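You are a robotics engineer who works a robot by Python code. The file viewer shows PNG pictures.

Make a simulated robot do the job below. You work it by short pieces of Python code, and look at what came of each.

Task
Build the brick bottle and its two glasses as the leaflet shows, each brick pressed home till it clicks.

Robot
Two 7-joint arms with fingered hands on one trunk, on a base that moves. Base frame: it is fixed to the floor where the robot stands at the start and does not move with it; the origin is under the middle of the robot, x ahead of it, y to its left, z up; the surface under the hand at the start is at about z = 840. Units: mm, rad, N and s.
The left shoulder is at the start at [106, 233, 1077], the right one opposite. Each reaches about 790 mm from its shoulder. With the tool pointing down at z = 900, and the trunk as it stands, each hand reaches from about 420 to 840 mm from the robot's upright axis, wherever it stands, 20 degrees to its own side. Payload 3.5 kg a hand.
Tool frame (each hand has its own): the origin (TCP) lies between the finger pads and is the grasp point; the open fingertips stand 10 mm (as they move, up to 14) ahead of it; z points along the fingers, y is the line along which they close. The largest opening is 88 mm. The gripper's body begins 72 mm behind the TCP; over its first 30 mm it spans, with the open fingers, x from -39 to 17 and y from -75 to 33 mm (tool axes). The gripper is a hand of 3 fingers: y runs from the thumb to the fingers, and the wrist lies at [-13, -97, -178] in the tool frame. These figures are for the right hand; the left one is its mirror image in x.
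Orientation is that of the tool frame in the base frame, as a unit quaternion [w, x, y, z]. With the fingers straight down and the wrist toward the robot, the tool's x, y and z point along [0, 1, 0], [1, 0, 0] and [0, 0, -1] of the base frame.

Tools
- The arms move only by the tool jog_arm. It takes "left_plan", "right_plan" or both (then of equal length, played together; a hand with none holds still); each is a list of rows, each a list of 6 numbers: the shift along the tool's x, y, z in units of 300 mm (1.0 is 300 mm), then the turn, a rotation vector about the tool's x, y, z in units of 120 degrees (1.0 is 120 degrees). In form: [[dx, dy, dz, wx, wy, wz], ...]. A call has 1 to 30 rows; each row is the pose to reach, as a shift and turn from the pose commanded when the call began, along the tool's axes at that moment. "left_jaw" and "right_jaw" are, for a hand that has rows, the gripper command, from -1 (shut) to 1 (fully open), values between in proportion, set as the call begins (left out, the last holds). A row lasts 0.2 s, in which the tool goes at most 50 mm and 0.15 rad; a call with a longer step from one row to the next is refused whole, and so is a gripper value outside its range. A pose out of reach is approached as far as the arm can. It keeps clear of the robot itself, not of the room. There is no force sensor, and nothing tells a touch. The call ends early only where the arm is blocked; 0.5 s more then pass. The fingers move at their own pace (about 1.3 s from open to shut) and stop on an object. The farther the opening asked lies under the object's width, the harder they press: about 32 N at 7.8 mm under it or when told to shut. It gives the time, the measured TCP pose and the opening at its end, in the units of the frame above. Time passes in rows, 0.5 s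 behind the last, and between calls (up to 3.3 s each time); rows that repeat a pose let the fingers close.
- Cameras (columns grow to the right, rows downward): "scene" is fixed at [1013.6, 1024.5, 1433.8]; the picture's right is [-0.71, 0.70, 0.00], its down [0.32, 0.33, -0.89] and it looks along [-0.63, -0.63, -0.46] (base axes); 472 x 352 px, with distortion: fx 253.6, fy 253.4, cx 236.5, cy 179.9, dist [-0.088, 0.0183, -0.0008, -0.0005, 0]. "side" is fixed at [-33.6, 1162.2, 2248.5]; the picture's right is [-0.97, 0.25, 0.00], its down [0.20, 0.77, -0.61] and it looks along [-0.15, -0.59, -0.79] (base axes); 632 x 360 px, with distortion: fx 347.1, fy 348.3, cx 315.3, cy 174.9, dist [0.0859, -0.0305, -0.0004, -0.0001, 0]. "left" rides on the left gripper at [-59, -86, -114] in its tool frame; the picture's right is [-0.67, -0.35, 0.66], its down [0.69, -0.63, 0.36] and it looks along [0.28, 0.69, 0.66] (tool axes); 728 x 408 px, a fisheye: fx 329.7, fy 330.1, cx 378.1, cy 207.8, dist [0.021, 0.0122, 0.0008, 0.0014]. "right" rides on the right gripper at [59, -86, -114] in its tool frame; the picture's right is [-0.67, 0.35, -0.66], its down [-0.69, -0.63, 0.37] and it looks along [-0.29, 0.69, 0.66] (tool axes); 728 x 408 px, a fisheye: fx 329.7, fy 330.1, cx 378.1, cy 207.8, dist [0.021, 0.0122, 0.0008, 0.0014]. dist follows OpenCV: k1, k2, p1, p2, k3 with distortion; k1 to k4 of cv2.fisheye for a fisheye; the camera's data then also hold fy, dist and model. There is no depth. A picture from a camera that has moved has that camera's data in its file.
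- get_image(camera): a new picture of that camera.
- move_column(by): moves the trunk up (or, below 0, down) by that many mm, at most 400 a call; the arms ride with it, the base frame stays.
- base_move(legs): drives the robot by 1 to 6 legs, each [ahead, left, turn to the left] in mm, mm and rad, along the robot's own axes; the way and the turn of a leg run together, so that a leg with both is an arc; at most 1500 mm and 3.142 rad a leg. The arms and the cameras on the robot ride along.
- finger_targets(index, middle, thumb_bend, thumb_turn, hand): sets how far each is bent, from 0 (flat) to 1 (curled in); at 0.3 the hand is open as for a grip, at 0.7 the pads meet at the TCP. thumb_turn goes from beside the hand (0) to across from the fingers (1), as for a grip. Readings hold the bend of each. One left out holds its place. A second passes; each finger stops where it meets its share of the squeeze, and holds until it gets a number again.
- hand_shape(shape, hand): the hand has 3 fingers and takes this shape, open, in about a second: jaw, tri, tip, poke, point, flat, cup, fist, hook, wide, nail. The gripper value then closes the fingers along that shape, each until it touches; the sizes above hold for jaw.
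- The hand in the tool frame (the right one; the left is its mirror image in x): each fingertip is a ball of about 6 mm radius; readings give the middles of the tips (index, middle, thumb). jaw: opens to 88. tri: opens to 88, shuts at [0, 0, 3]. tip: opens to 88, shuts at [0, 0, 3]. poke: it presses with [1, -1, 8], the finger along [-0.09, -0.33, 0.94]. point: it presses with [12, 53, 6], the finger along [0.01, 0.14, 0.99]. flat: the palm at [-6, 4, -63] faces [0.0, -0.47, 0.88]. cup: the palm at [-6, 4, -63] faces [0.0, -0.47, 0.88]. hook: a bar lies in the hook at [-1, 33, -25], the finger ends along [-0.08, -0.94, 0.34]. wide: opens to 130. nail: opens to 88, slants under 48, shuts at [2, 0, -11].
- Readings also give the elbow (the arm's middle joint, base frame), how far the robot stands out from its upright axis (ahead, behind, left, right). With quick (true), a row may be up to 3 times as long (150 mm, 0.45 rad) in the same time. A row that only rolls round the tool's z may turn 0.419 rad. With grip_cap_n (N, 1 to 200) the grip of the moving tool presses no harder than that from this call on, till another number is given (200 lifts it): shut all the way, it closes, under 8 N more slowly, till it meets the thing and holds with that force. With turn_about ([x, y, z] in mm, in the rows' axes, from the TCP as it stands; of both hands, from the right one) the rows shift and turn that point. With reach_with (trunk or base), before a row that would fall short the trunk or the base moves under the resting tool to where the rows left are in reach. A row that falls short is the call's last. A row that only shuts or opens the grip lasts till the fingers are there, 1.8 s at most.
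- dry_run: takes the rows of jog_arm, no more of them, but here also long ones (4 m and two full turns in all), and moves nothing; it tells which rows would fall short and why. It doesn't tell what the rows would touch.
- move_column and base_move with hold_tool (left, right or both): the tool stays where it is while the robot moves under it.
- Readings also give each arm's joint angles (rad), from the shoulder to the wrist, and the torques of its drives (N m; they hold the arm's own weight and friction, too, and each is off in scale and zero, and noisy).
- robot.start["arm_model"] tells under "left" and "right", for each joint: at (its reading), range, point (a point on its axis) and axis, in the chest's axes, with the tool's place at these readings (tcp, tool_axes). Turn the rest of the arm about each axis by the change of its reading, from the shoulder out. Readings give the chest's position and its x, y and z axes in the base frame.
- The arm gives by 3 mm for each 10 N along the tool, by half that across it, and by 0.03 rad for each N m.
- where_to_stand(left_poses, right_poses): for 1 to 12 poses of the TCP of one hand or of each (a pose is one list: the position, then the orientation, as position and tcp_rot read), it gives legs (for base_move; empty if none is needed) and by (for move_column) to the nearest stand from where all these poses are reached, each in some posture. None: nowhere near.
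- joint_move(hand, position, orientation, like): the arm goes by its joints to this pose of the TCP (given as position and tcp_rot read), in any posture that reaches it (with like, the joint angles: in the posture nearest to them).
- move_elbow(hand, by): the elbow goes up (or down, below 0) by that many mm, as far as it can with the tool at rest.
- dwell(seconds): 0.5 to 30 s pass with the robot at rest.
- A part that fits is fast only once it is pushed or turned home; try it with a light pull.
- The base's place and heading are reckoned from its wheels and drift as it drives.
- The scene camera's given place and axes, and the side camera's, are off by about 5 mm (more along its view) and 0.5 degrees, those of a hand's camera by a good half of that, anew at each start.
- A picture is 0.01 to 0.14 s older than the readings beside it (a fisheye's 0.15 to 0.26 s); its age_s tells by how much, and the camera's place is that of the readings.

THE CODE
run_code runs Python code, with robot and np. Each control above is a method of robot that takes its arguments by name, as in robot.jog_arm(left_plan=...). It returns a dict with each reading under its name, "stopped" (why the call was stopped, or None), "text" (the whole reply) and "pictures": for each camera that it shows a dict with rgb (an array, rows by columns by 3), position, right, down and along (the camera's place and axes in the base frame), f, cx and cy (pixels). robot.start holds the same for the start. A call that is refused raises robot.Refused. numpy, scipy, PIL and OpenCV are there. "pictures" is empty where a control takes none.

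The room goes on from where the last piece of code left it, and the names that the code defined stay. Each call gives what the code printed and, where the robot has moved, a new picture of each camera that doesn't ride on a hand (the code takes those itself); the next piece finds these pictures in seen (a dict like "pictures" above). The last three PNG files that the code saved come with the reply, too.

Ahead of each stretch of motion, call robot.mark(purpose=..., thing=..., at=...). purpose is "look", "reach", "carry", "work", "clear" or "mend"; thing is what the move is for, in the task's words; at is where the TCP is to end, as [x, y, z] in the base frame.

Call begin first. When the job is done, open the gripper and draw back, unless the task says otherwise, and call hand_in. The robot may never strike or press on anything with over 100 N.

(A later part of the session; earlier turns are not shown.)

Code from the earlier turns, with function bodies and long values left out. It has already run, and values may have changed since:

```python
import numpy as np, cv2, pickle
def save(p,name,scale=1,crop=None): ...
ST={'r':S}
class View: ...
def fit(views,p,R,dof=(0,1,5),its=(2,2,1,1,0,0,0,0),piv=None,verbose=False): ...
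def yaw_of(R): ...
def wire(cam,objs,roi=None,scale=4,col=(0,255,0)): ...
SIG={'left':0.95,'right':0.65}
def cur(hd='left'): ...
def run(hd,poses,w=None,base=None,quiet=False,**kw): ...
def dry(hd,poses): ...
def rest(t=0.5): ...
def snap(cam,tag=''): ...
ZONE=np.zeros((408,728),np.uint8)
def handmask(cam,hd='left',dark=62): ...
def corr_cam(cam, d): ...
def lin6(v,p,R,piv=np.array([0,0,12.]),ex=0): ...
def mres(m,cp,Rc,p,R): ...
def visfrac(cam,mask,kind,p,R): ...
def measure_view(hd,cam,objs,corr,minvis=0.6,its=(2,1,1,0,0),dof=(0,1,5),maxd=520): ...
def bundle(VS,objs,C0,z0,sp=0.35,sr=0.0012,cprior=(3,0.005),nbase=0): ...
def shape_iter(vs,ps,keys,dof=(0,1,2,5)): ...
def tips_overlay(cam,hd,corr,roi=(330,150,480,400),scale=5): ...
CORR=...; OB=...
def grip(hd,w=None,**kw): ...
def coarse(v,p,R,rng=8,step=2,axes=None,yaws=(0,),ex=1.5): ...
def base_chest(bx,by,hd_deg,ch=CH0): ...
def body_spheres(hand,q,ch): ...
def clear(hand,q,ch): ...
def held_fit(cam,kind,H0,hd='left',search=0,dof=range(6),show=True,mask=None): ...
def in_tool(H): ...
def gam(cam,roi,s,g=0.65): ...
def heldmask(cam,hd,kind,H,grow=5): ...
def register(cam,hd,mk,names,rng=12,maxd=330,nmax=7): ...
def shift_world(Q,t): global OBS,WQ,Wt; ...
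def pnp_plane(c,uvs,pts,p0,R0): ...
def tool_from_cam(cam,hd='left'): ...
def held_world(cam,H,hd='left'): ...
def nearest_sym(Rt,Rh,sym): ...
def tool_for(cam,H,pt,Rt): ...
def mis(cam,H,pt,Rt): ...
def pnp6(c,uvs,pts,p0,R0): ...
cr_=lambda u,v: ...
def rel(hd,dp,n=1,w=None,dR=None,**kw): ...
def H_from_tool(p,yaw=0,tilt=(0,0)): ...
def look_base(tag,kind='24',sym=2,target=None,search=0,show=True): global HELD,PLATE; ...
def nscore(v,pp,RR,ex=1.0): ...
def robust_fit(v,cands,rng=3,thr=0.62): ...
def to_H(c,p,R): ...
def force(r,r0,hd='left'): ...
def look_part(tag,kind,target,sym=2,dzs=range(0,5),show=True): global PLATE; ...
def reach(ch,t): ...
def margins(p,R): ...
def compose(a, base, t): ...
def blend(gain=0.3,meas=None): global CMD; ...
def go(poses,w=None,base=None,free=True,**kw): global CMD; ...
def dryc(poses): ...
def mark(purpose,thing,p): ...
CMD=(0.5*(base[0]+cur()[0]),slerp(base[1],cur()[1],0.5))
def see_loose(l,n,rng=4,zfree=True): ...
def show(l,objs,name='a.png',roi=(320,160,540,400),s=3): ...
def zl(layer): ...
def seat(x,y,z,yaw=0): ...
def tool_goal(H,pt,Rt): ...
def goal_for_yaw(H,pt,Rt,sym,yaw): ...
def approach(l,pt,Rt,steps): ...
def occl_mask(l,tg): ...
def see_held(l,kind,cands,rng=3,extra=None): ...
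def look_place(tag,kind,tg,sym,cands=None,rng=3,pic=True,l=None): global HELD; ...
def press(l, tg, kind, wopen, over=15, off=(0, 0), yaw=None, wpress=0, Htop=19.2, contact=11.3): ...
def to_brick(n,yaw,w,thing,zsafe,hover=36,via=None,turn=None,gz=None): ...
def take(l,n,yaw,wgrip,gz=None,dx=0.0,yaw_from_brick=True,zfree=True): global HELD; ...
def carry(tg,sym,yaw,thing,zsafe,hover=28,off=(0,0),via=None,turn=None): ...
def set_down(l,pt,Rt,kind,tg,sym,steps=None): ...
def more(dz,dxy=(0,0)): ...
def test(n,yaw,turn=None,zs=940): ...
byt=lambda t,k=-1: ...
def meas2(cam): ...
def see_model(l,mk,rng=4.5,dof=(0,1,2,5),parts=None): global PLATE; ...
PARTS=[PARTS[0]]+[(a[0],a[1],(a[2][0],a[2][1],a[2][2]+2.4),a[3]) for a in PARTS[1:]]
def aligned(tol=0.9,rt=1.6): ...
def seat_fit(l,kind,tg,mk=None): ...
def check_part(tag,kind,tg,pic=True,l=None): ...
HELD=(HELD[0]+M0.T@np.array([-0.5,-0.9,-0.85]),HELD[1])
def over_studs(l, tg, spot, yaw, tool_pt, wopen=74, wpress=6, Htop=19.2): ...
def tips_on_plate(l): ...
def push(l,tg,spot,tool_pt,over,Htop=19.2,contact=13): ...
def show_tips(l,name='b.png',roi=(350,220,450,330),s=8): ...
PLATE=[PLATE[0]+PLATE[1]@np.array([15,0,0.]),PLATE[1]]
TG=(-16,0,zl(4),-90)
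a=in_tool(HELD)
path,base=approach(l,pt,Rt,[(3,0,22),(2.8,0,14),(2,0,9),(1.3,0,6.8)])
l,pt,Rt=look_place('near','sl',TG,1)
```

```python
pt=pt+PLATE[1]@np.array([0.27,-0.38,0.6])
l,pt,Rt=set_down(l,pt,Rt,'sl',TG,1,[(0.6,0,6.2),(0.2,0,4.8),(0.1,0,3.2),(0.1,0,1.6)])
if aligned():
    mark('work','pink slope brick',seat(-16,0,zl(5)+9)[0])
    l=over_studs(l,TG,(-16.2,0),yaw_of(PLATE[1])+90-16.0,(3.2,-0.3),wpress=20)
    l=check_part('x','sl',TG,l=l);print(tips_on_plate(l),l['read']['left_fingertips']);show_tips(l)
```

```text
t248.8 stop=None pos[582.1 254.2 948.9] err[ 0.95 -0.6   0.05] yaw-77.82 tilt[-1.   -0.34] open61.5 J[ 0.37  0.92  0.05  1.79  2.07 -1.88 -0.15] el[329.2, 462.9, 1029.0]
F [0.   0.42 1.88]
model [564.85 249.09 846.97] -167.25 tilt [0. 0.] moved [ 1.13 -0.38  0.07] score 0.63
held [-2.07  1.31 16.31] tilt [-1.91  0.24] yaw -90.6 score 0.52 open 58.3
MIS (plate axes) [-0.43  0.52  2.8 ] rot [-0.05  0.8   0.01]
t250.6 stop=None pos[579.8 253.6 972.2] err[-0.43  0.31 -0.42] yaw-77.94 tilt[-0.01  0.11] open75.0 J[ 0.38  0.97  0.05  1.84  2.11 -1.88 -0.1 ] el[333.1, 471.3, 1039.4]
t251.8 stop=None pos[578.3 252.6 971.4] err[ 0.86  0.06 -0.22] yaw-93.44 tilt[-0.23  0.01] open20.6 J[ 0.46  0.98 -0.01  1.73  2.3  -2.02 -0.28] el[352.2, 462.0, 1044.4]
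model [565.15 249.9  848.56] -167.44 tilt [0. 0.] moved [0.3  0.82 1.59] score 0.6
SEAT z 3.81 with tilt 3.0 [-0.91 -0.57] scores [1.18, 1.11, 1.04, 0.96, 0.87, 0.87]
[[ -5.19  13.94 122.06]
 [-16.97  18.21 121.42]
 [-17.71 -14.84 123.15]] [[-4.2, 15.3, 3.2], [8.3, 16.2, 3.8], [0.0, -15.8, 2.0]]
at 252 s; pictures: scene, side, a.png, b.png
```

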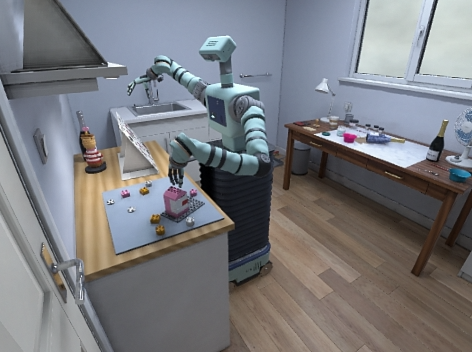

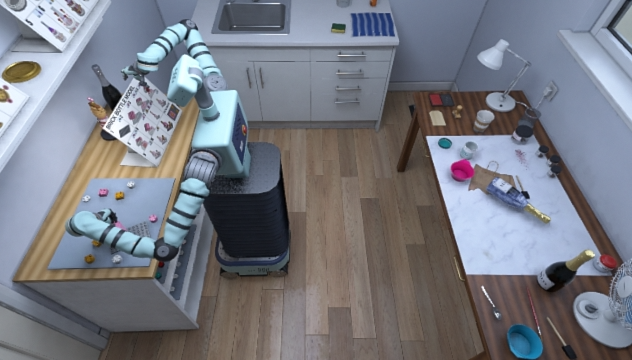

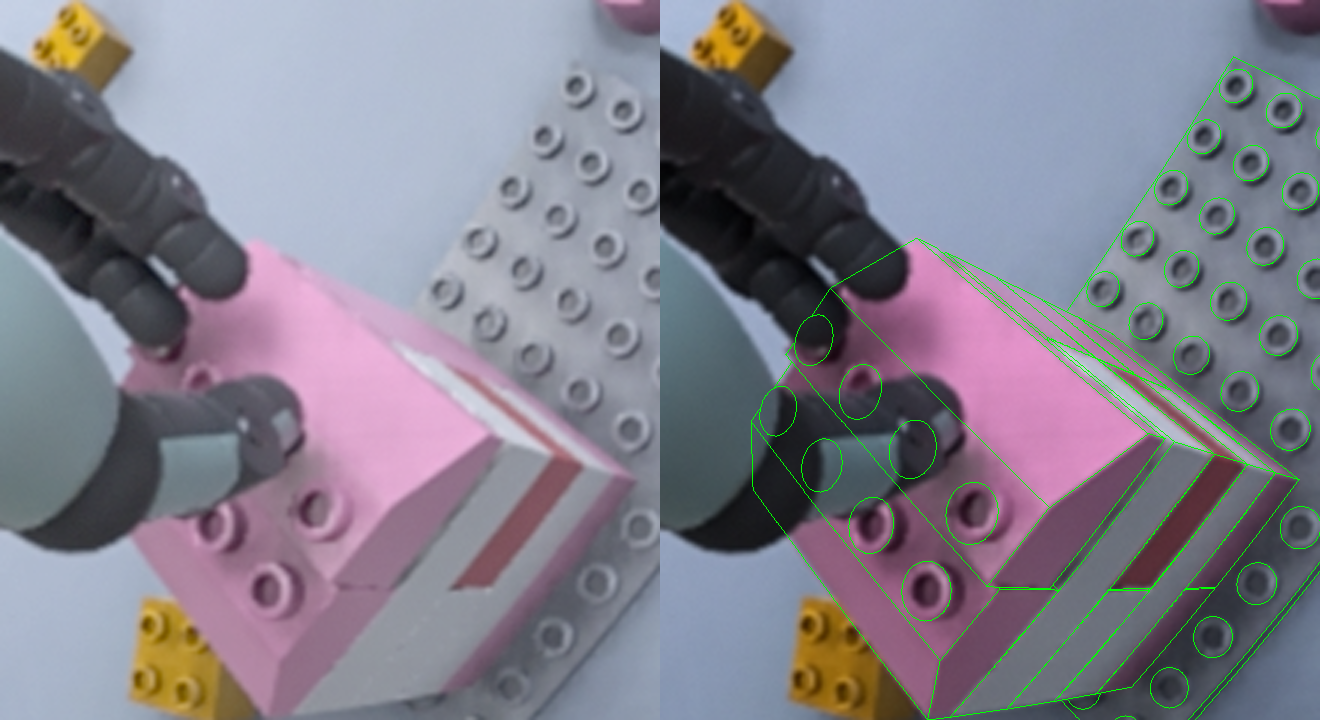

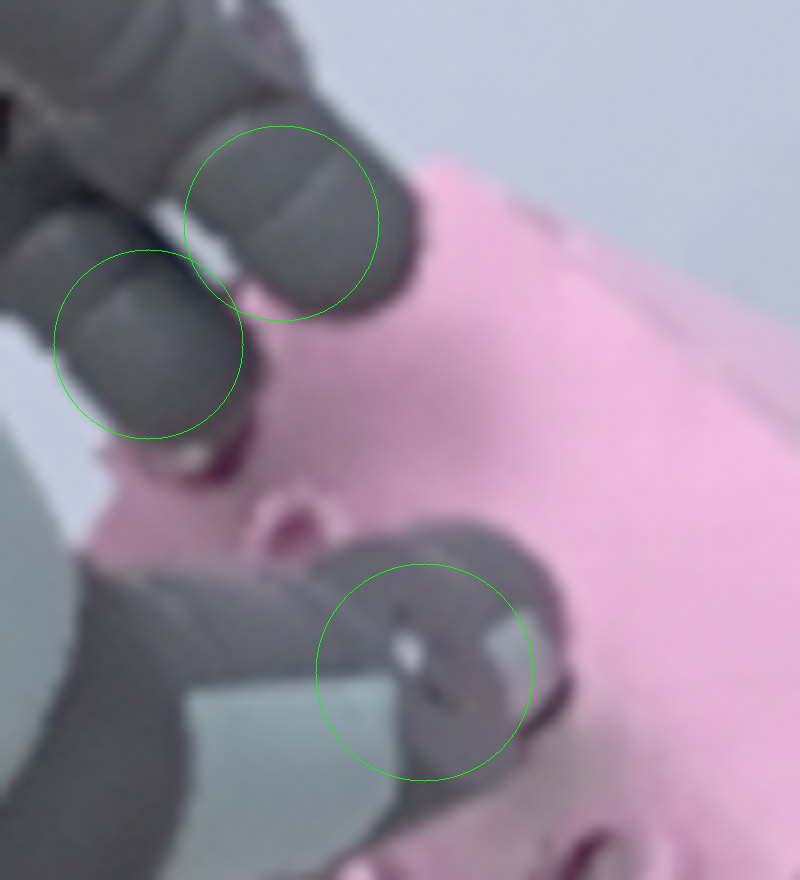

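```python
push(l,TG,(-17.3,-0.3),(2.6,0.4),18,contact=9.7)
l=check_part('pressed','sl',TG);print(tips_on_plate(l));save(gam(l,(400,280,520,400),8,0.6),'b.png')
```

```text
t253.9 stop=None pos[574.4 253.8 954. ] err[-5.   -0.7   8.09] yaw-93.43 tilt[0.48 0.67] open19.8 J[ 0.44  0.95 -0.01  1.72  2.24 -2.01 -0.32] el[348.8, 458.6, 1035.9]
F [-0.44 -7.57 19.49] tips [[-5.7, 7.0, 0.4], [9.7, 11.2, -1.8], [-1.2, -2.7, -2.0]]
model [562.76 245.33 842.91] -167.44 tilt [0. 0.] moved [-2.39 -4.57 -5.65] score 0.61
SEAT z -2.18 with tilt -1.15 [ 1.25 -0.8 ] scores [0.84, 1.0, 1.11, 1.17, 1.22, 1.25]
[[ -5.49   1.9  109.53]
 [-19.13  10.17 111.84]
 [-12.46  -6.18 112.01]]
at 254 s; pictures: scene, side, a.png, b.png
```

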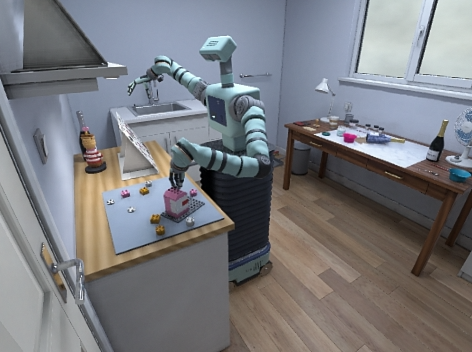

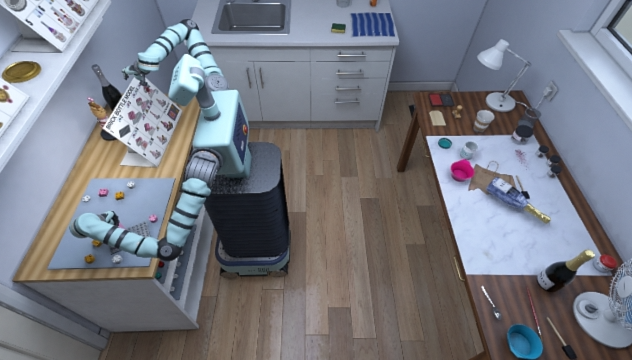

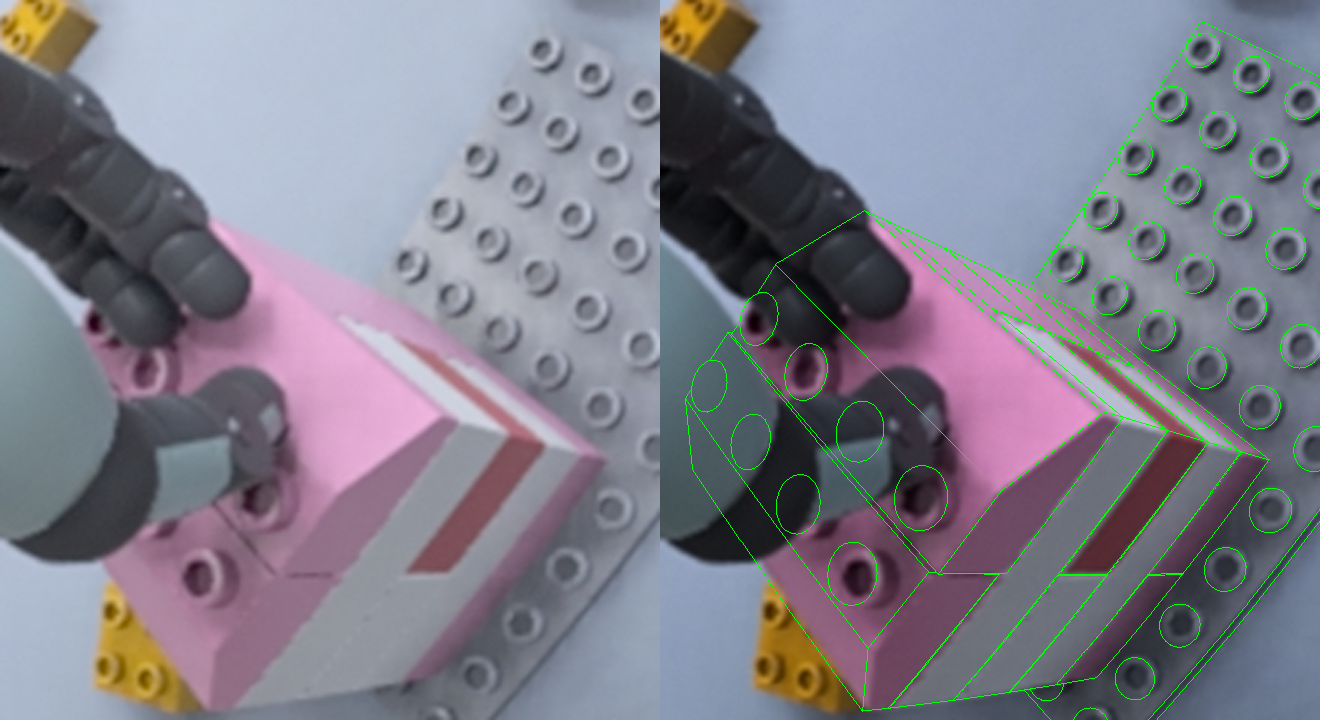

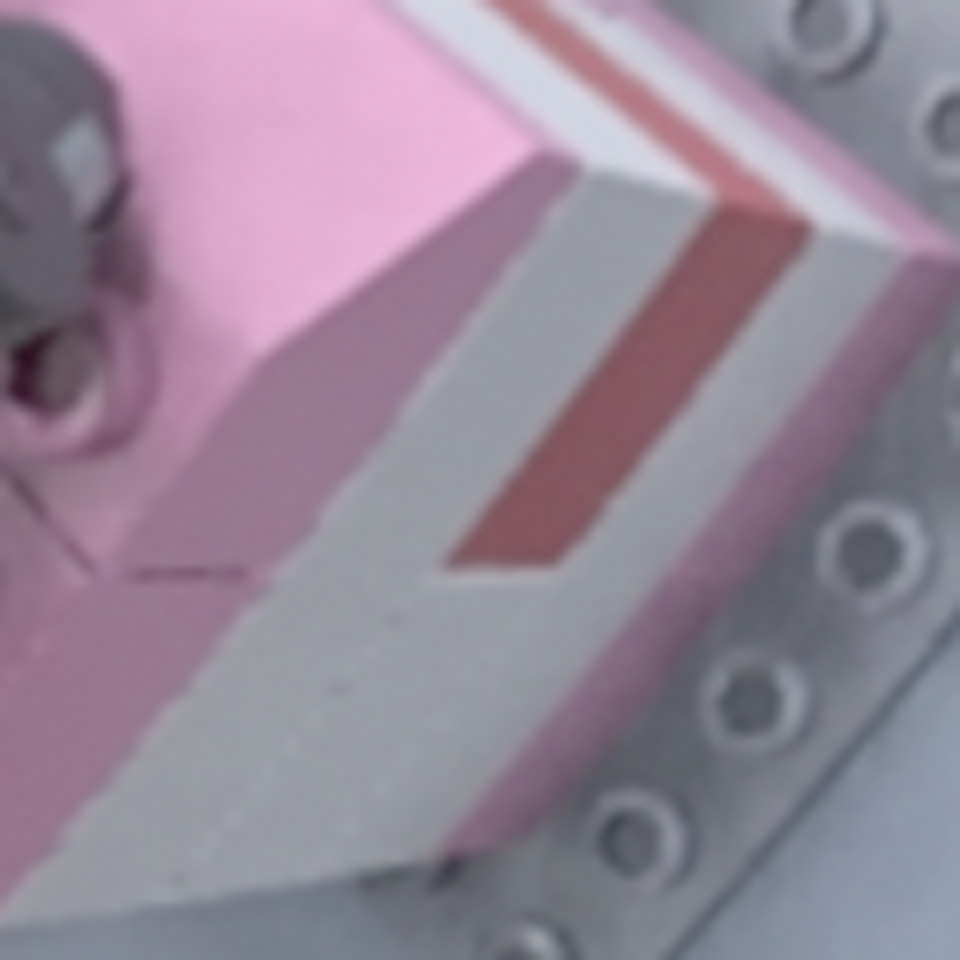

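```python
r=rest();print(cur(),r['left_fingertips'],force(r,ST['r0']))
PLATE=[np.array([565.1,249.9,848.3]),PLATE[1]]
l=check_part('pressed_b','sl',TG);print(tips_on_plate(l));save(l,'b.png',2)
```

```text
(array([577. , 252.6, 954.2]), array([[ 1.  , -0.06,  0.01],
       [-0.06, -1.  , -0.  ],
       [ 0.01, -0.  , -1.  ]])) [[-5.3, 13.5, 1.4], [8.8, 8.0, -3.1], [-3.2, -5.2, -1.3]] [-2.22 -4.59 21.42]
model [564.89 252.43 847.54] -167.55 tilt [0. 0.] moved [-0.21  2.53 -0.76] score 0.56
SEAT z 0.21 with tilt 0.67 [0.58 0.84] scores [0.85, 0.76, 0.83, 0.94, 1.02, 1.11]
[[ -1.89  15.3  105.24]
 [-16.91  13.85 109.91]
 [ -9.    -2.12 107.95]]
at 254 s; pictures: scene, side, a.png, b.png
```

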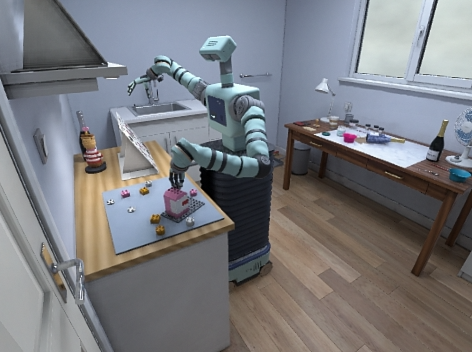

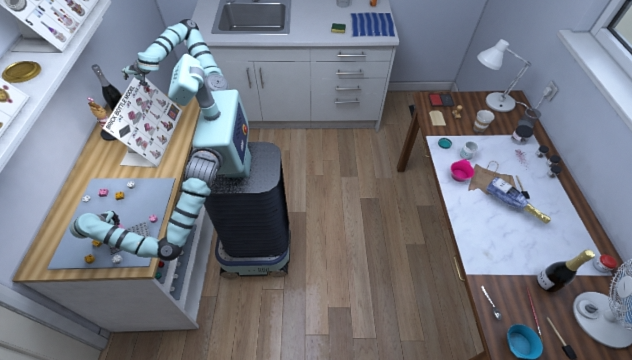

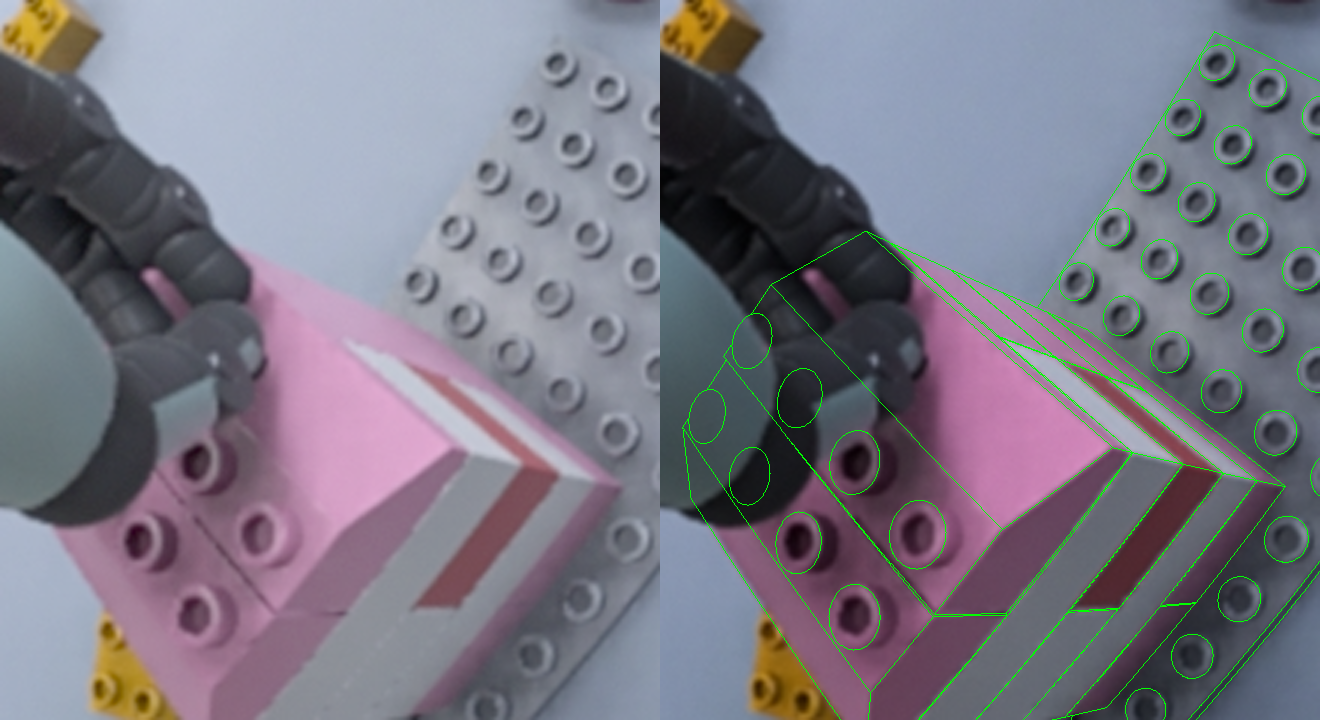

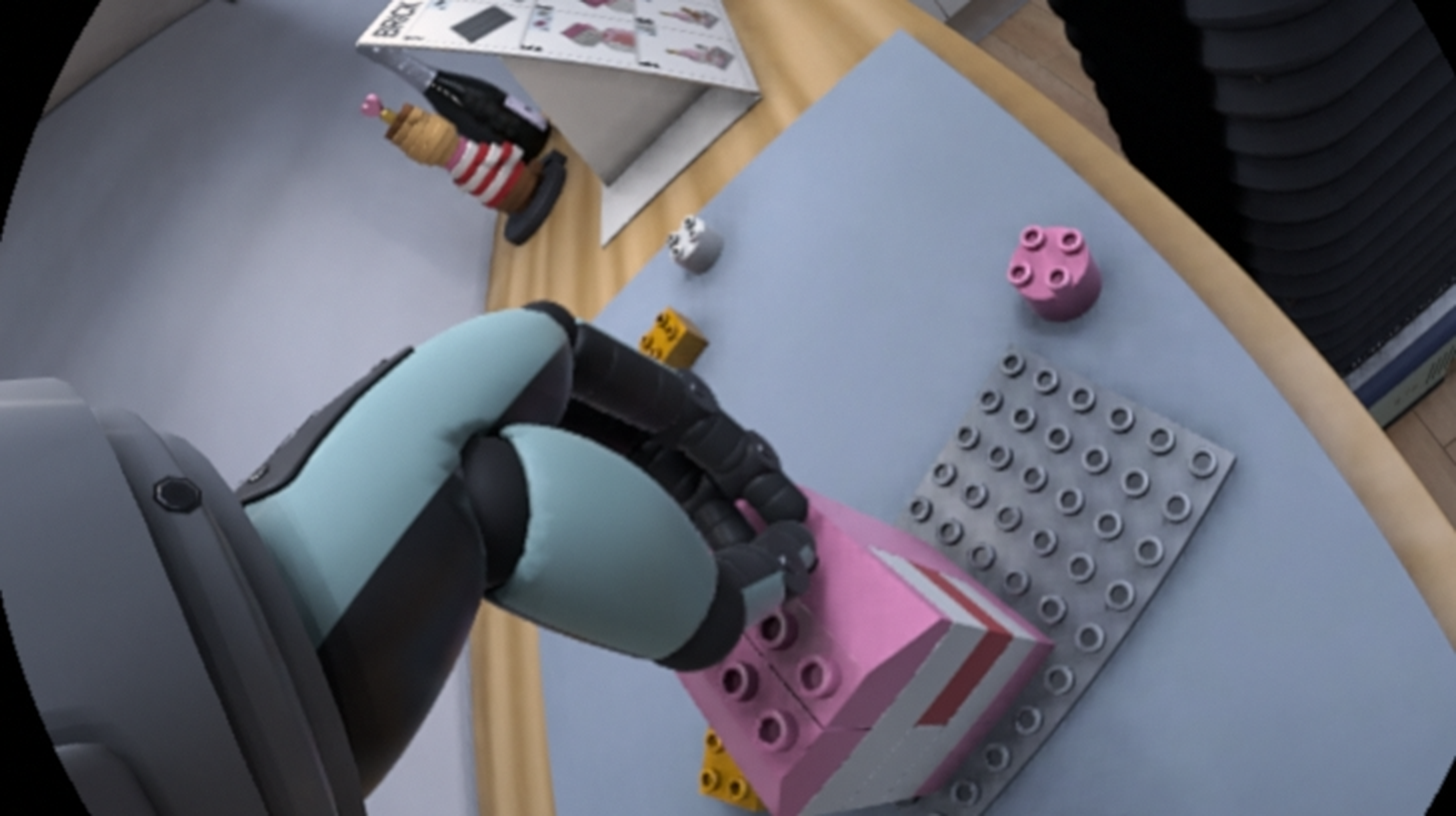

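```python
def hm2(l,polys_=()):
    mk=handmask(l);I=cv2.GaussianBlur(np.asarray(l['rgb']).astype(np.float32),(0,0),0.8)
    dk=((I.max(-1)<95)&(I.max(-1)-I.min(-1)<30)&(ZONE>0)).astype(np.uint8);dk=cv2.morphologyEx(dk,cv2.MORPH_OPEN,np.ones((5,5),np.uint8))
    return mk*(1-cv2.dilate(dk,np.ones((7,7),np.uint8)))
c=corr_cam(l,CORR['left']);mk=hm2(l)
ALL=PARTS+[('pinks2','sl',(-16,0,zl(4)),-np.pi/2)]
v=View(c,ALL,mk,SIG['left']);p,R,inf=fit([v],*PLATE,range(6),(0,0,0,0,0),piv=[-20,0,60]);print(p-PLATE[0],np.degrees(R[:2,2]),nscore(v,p,R,0))
for dz in (-1,-0.5,0,0.5,1,1.5):
    A=PARTS+[('pinks2','sl',(-16,0,zl(4)+dz),-np.pi/2)];A[-1]=A[-1]
    v=View(c,A,mk,SIG['left']);p1,R1,inf=fit([v],p,R,range(6),(0,0),piv=[-20,0,60]);print(dz,round(float(nscore(v,p1,R1,0)),4))
roi=(355,285,495,408);save(np.hstack([gam(l,roi,5,0.6),wire(c,[(ALL,p,R)],roi,5)]),'a.png')
```

```text
[0.02 0.03 0.05] [-0.1  -0.02] 0.57468104
-1 0.5927
-0.5 0.5772
0 0.5753
0.5 0.5796
1 0.5862
1.5 0.5944
at 254 s; pictures: a.png
```

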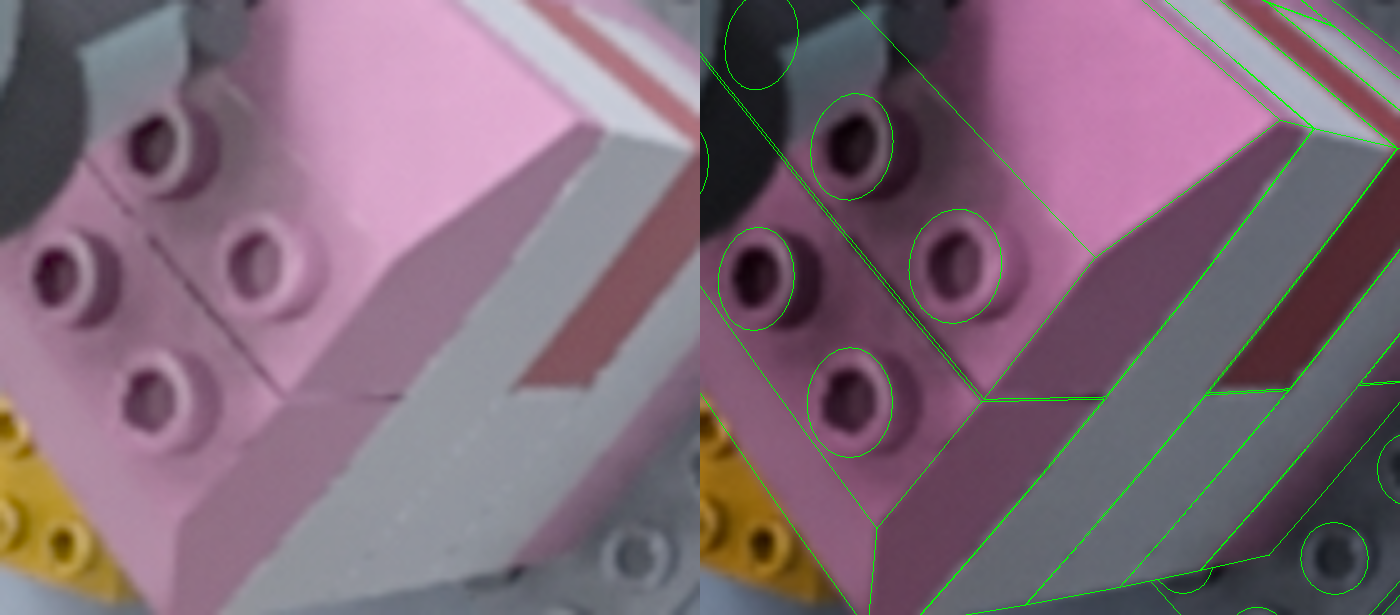

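```python
PARTS.append(('pinks2','sl',(-16,0,zl(4)),-np.pi/2))
l=to_brick('J',-97.7,46,'pink 2x2 brick',982)
if l is not None:
    p,R=see_loose(l,'J');c=corr_cam(l,CORR['left']);save(l,'b.png',2);save(wire(c,[(OB['J'][0],p,R)]),'a.png')
```

```text
10 every row is in reach
t257.9 stop=None pos[695.2 -19.9 902.4] err[ 1.71 -1.23  2.12] yaw-97.68 tilt[-0.02 -0.23] open45.3 J[ 1.14  0.3  -0.35  0.74  1.71 -1.7  -0.66] el[464.0, 210.2, 1074.9]
J seen at [690.91 -20.13 847.21] -7.7 diff [-2.58 -1.45 -0.07] score 0.37
at 258 s; pictures: scene, side, b.png, a.png
```

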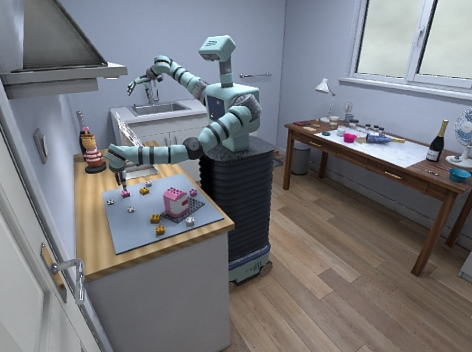

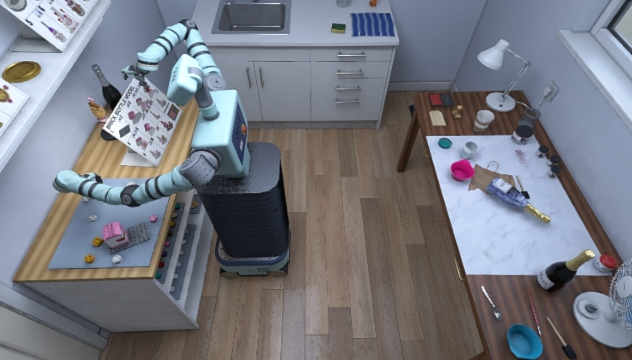

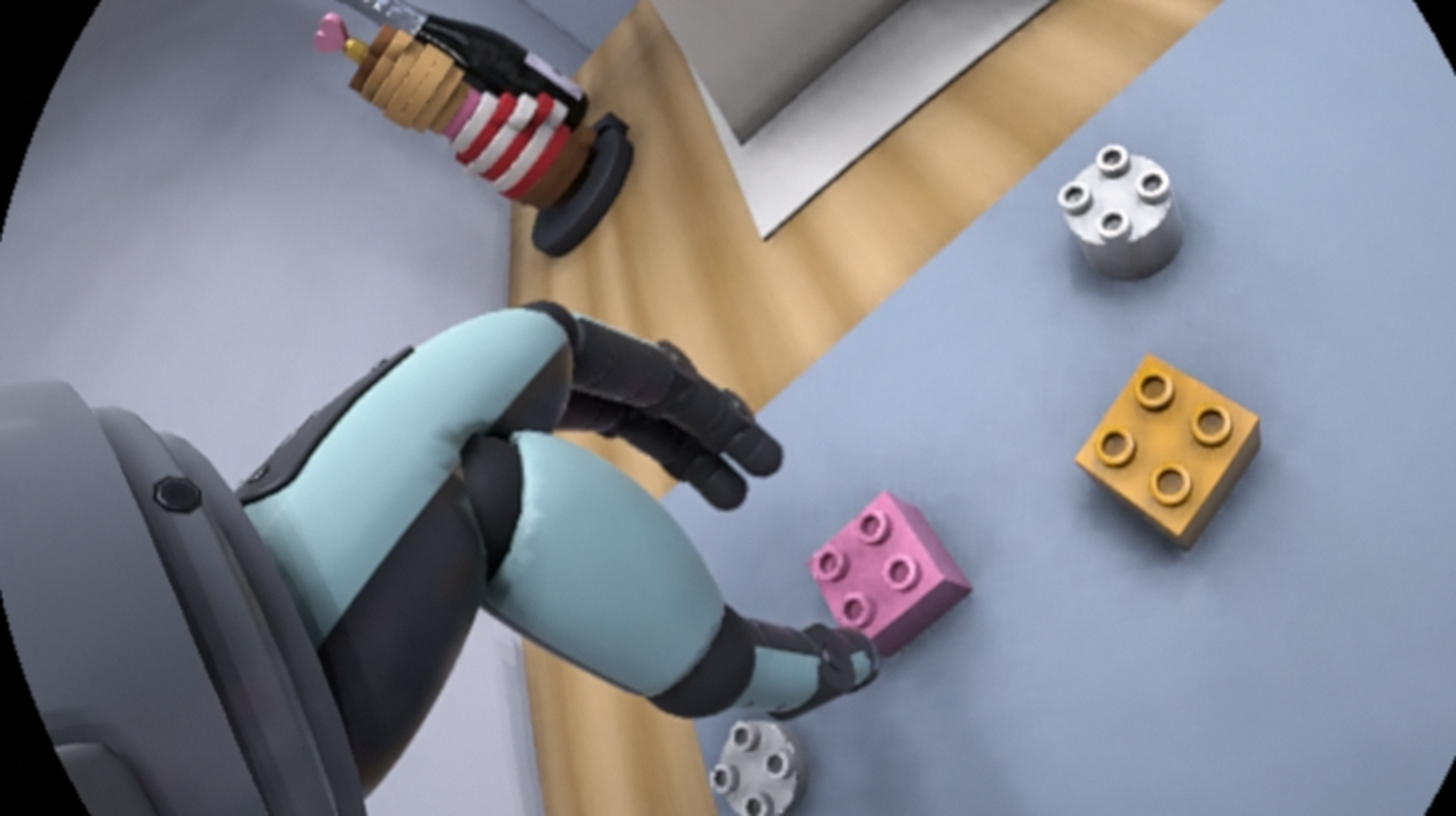

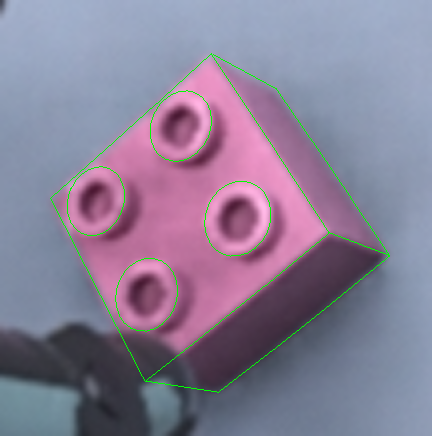

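```python
l=take(l,'J',-97.7,26,dx=-0.5)
TG=(-32,0,zl(5),0)
a=in_tool(HELD)
if np.abs(a[1]).max()<5 and abs(a[0][0])<5:
    if carry(TG,4,-77,'pink 2x2 brick',992,hover=12):
        l,pt,Rt=look_place('hov','22',TG,4)
```

```text
J seen at [690.91 -20.13 847.21] -7.7 diff [-2.58 -1.45 -0.07] score 0.37
t260.0 stop=None pos[690.2 -16.7 863.9] err[ 0.19  4.11 -0.31] yaw-97.68 tilt[0.25 0.33] open45.3 J[ 1.1   0.28 -0.35  0.69  1.66 -1.62 -0.76] el[455.6, 209.3, 1061.6]
t 261.3 open 27.4 tips [[-4.8, 19.4, 3.5], [8.5, 19.1, 2.9], [-0.7, -20.3, 2.4]] bend [0.58, 0.58, 0.58, 1.0] pos [690.2, -16.9, 864.0] None
held [ 1.04  0.54 17.31] tilt [-0.24 -0.59] yaw -2.5 score 0.45 open 26.5
11 every row is in reach goal [595.13 259.52 979.5 ] -80.1 [-0.34  0.54]
t265.3 stop=None pos[595.2 258.1 978.2] err[ 0.07 -1.42 -1.3 ] yaw-80.25 tilt[-0.53  0.76] open27.1 J[ 0.46  0.98  0.03  1.75  2.16 -1.94 -0.13] el[353.2, 465.1, 1047.5]
model [566.33 252.83 846.59] -167.83 tilt [0. 0.] moved [ 1.44  0.4  -0.95] score 0.65
held [ 1.11 -1.15 16.18] tilt [-0.68  0.66] yaw -2.0 score 0.44 open 28.2
MIS (plate axes) [ 1.68  0.16 13.03] rot [-1.48  0.43 -0.25]
at 266 s; pictures: scene, side, b.png, a.png
```

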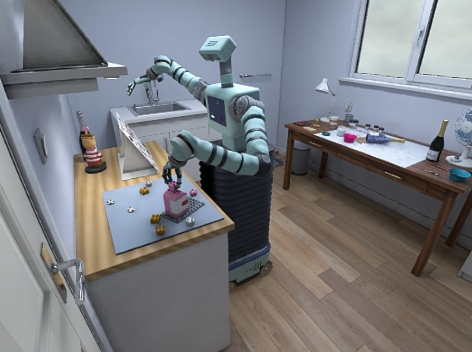

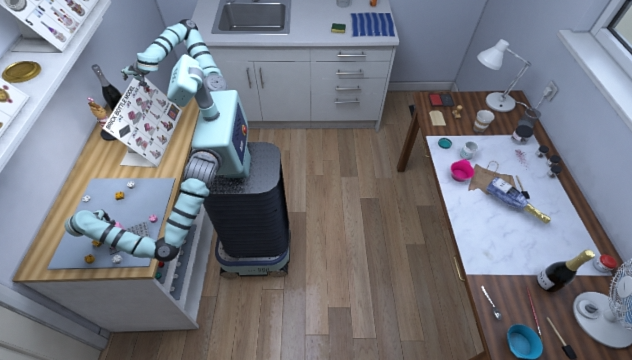

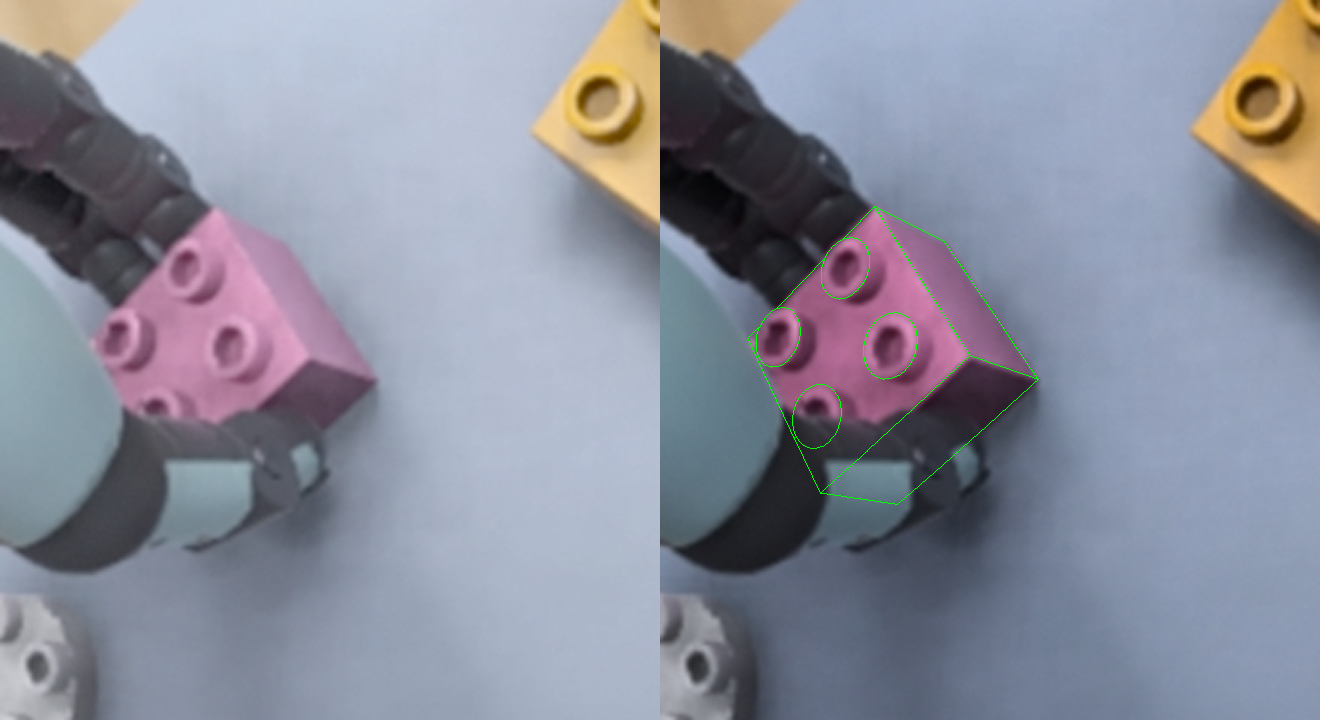

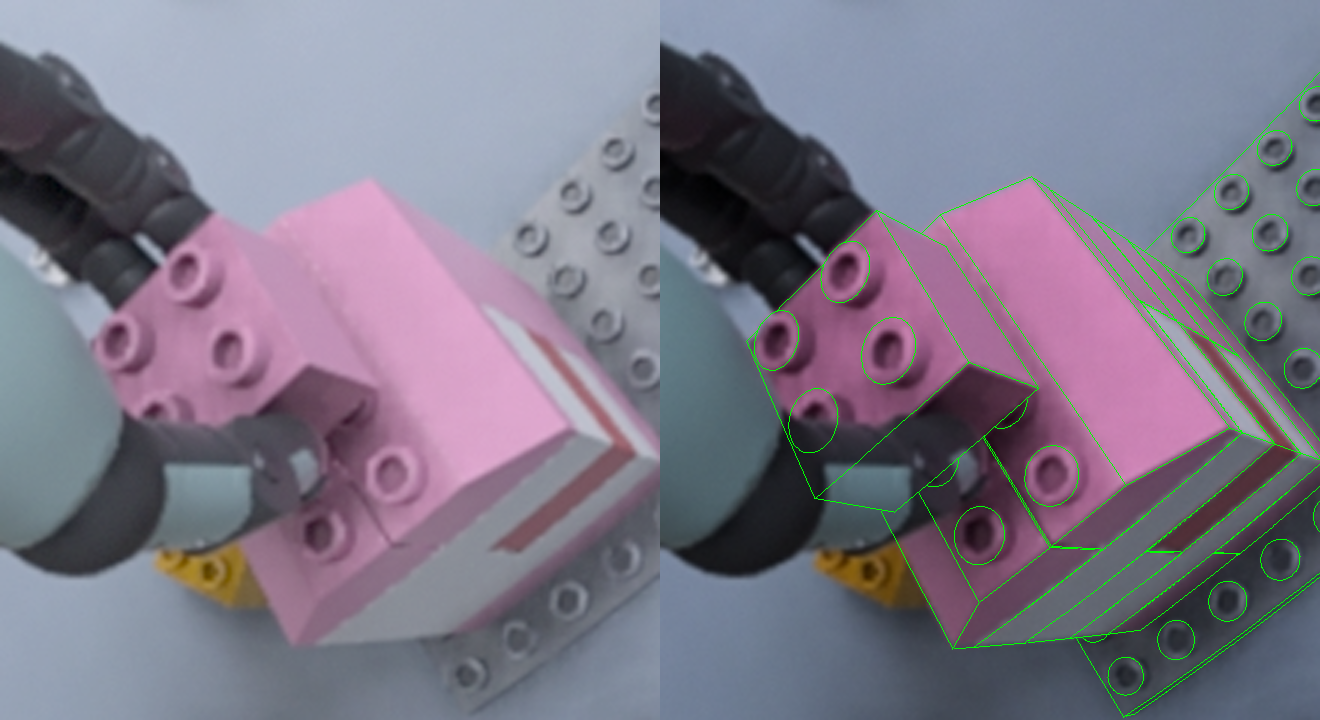

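```python
seat_fit(l,'sl',(-16,0,zl(4),-90),mk=heldmask(l,'left','22',HELD,5))
l,pt,Rt=set_down(l,pt,Rt,'22',TG,4,[(0.2,0,9),(0.2,0,6),(0.2,0,3.7),(0.2,0,1.8)])
if aligned():
    mark('work','pink 2x2 brick',CMD[0]);press(l,TG,'22',42,over=16,wpress=0);l=check_part('pressed','22',TG)
```

```text
SEAT z 0.91 with tilt 0.23 [-0.63 -0.56] scores [0.77, 0.68, 0.69, 0.76, 0.84, 0.91]
t267.1 stop=None pos[595.1 259.7 968.5] err[-1.58  1.27  1.26] yaw-79.78 tilt[-0.58 -1.2 ] open28.1 J[ 0.43  0.95  0.05  1.73  2.15 -1.92 -0.17] el[344.6, 461.8, 1036.9]
F [0.41 0.33 3.56]
model [566.45 252.25 847.54] -167.82 tilt [0. 0.] moved [ 0.11 -0.58  0.95] score 0.6
held [ 1.37 -1.11 15.12] tilt [-1.94  0.72] yaw -1.3 score 0.42 open 27.4
MIS (plate axes) [ 1.11 -0.63  3.82] rot [ 0.46  1.13 -0.51]
at 268 s; pictures: scene, side, a.png
```

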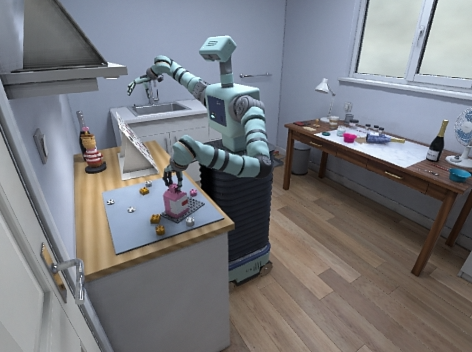

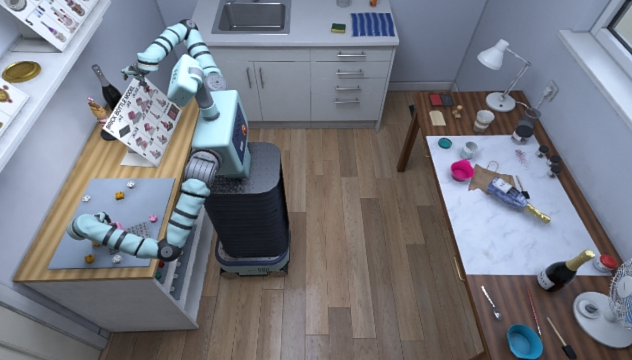

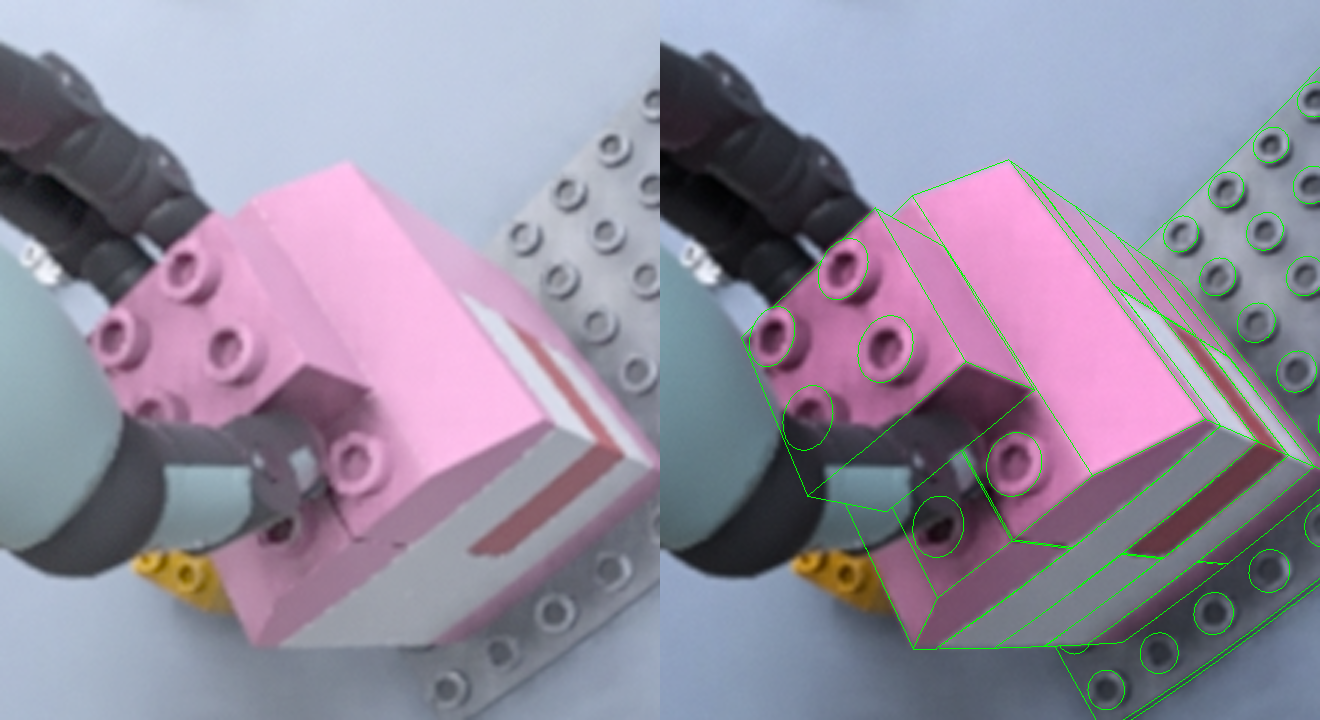

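```python
def scan_dz(l,idx,mk,dzs=(-1,-0.5,0,0.5,1,1.5),parts=None,P0=None):
    c=corr_cam(l,CORR['left']);parts=parts or PARTS;p,R=P0 or PLATE;piv=[-20,0,max(a[2][2] for a in parts)*0.6]
    v=View(c,parts,mk,SIG['left']);p,R,inf=fit([v],p,R,range(6),(1,0,0,0),piv=piv);out=[]
    for dz in dzs:
        A=[(a[0],a[1],(a[2][0],a[2][1],a[2][2]+(dz if i in idx else 0)),a[3]) for i,a in enumerate(parts)]
        v=View(c,A,mk,SIG['left']);p1,R1,inf=fit([v],p,R,range(6),(0,0,0),piv=piv);out.append(float(nscore(v,p1,R1,0)))
    print('dz',dzs,'scores',[round(o,4) for o in out]);return p,R
mk=heldmask(l,'left','22',HELD,4)
p,R=scan_dz(l,[len(PARTS)-1],mk)
c=corr_cam(l,CORR['left']);roi=(380,195,530,385);save(np.hstack([gam(l,roi,5,0.8),wire(c,[(PARTS,p,R)],roi,5)]),'a.png')
```

```text
dz (-1, -0.5, 0, 0.5, 1, 1.5) scores [0.6079, 0.6064, 0.6041, 0.6052, 0.6075, 0.6118]
at 268 s; pictures: a.png
```

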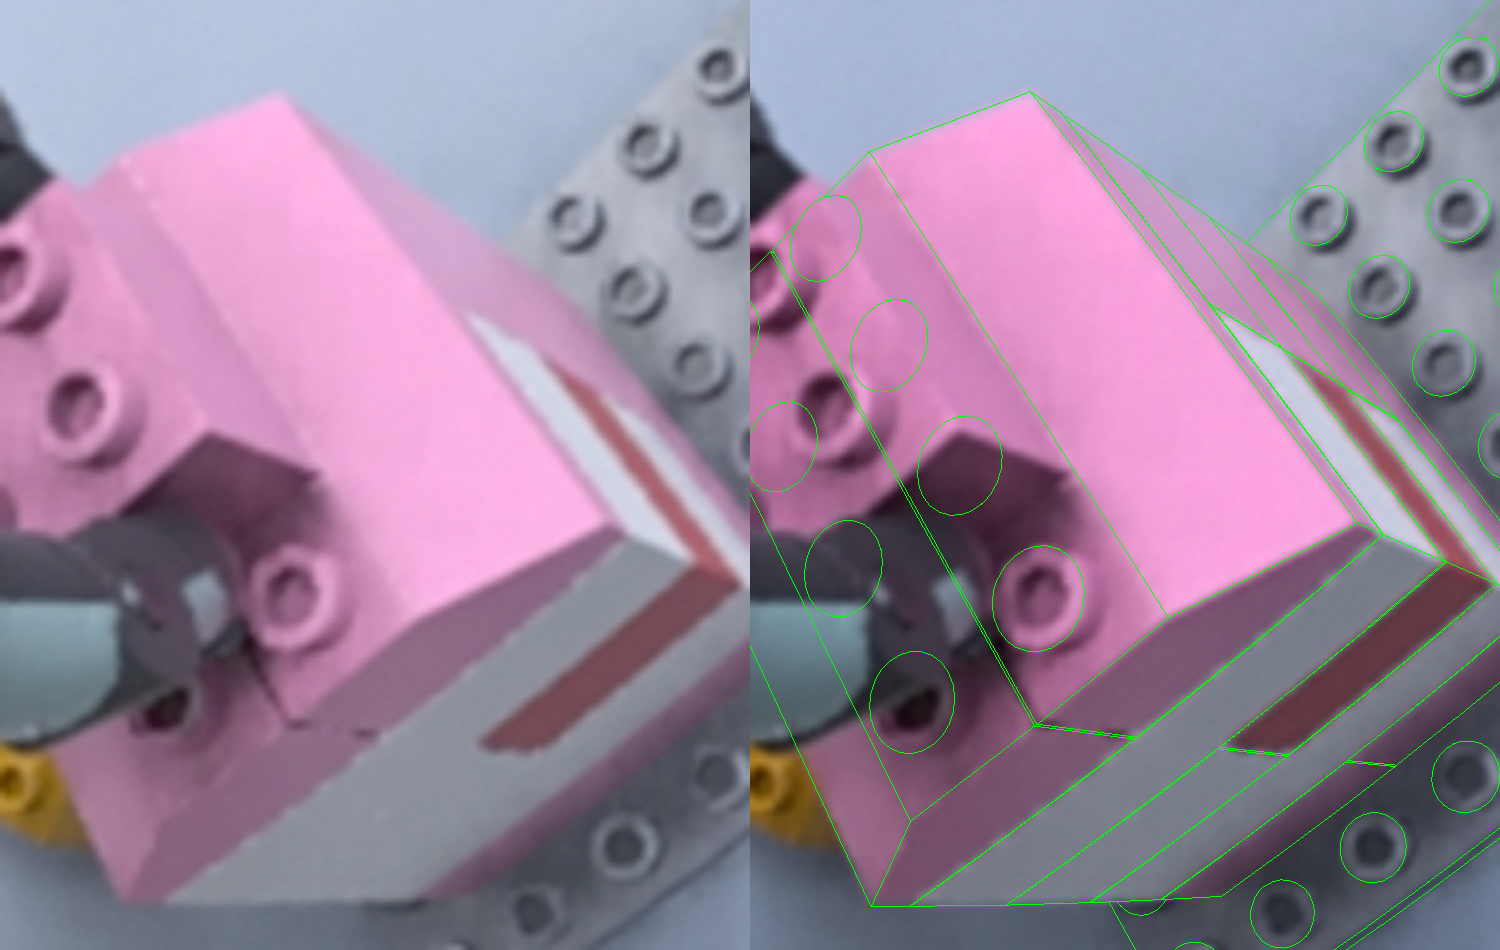

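```python
l,pt,Rt=set_down(l,pt,Rt,'22',TG,4,[(0.5,-0.3,6.0),(0.1,-0.2,5.2),(0.1,-0.2,3.6),(0.1,-0.2,2.6)])
if aligned():
    mark('work','pink 2x2 brick',CMD[0]);press(l,TG,'22',42,over=16,wpress=0);l=check_part('pressed','22',TG)
```

```text
t268.8 stop=None pos[596.8 260.1 966.9] err[-0.12  1.99 -1.06] yaw-79.20 tilt[-1.66 -0.73] open27.6 J[ 0.44  0.95  0.03  1.71  2.15 -1.92 -0.16] el[349.2, 461.4, 1040.7]
F [-0.02 -0.05  0.22]
model [566.61 254.68 848.09] -167.65 tilt [0. 0.] moved [0.16 2.43 0.54] score 0.61
held [ 1.44 -1.01 15.09] tilt [-2.62  0.9 ] yaw -1.6 score 0.42 open 27.6
MIS (plate axes) [-0.31  0.42  3.01] rot [-0.34  0.88 -0.07]
t270.6 stop=None pos[596.5 259.7 988.7] err[-0.04 -0.76 -2.54] yaw-79.33 tilt[0. 0.] open41.1 J[ 0.46  1.    0.04  1.76  2.17 -1.92 -0.12] el[348.1, 468.3, 1052.8]
t274.1 stop=None pos[594.5 259.3 979.1] err[-2.04 -1.16 10.86] yaw-79.22 tilt[ 0.94 -0.26] open0.0 J[ 0.44  0.96  0.05  1.75  2.13 -1.92 -0.15] el[346.2, 461.6, 1043.0]
F [ 1.56  2.37 28.34] tips [[-3.7, -2.4, 2.1], [8.5, -0.9, 1.0], [2.2, -1.0, 1.4]]
model [566.79 254.09 847.76] -167.45 tilt [0. 0.] moved [ 0.19 -0.59 -0.32] score 0.62
SEAT z 0.14 with tilt 0.56 [ 0.6  -0.26] scores [1.04, 0.91, 0.92, 1.0, 1.08, 1.14]
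at 274 s; pictures: scene, side, a.png
```

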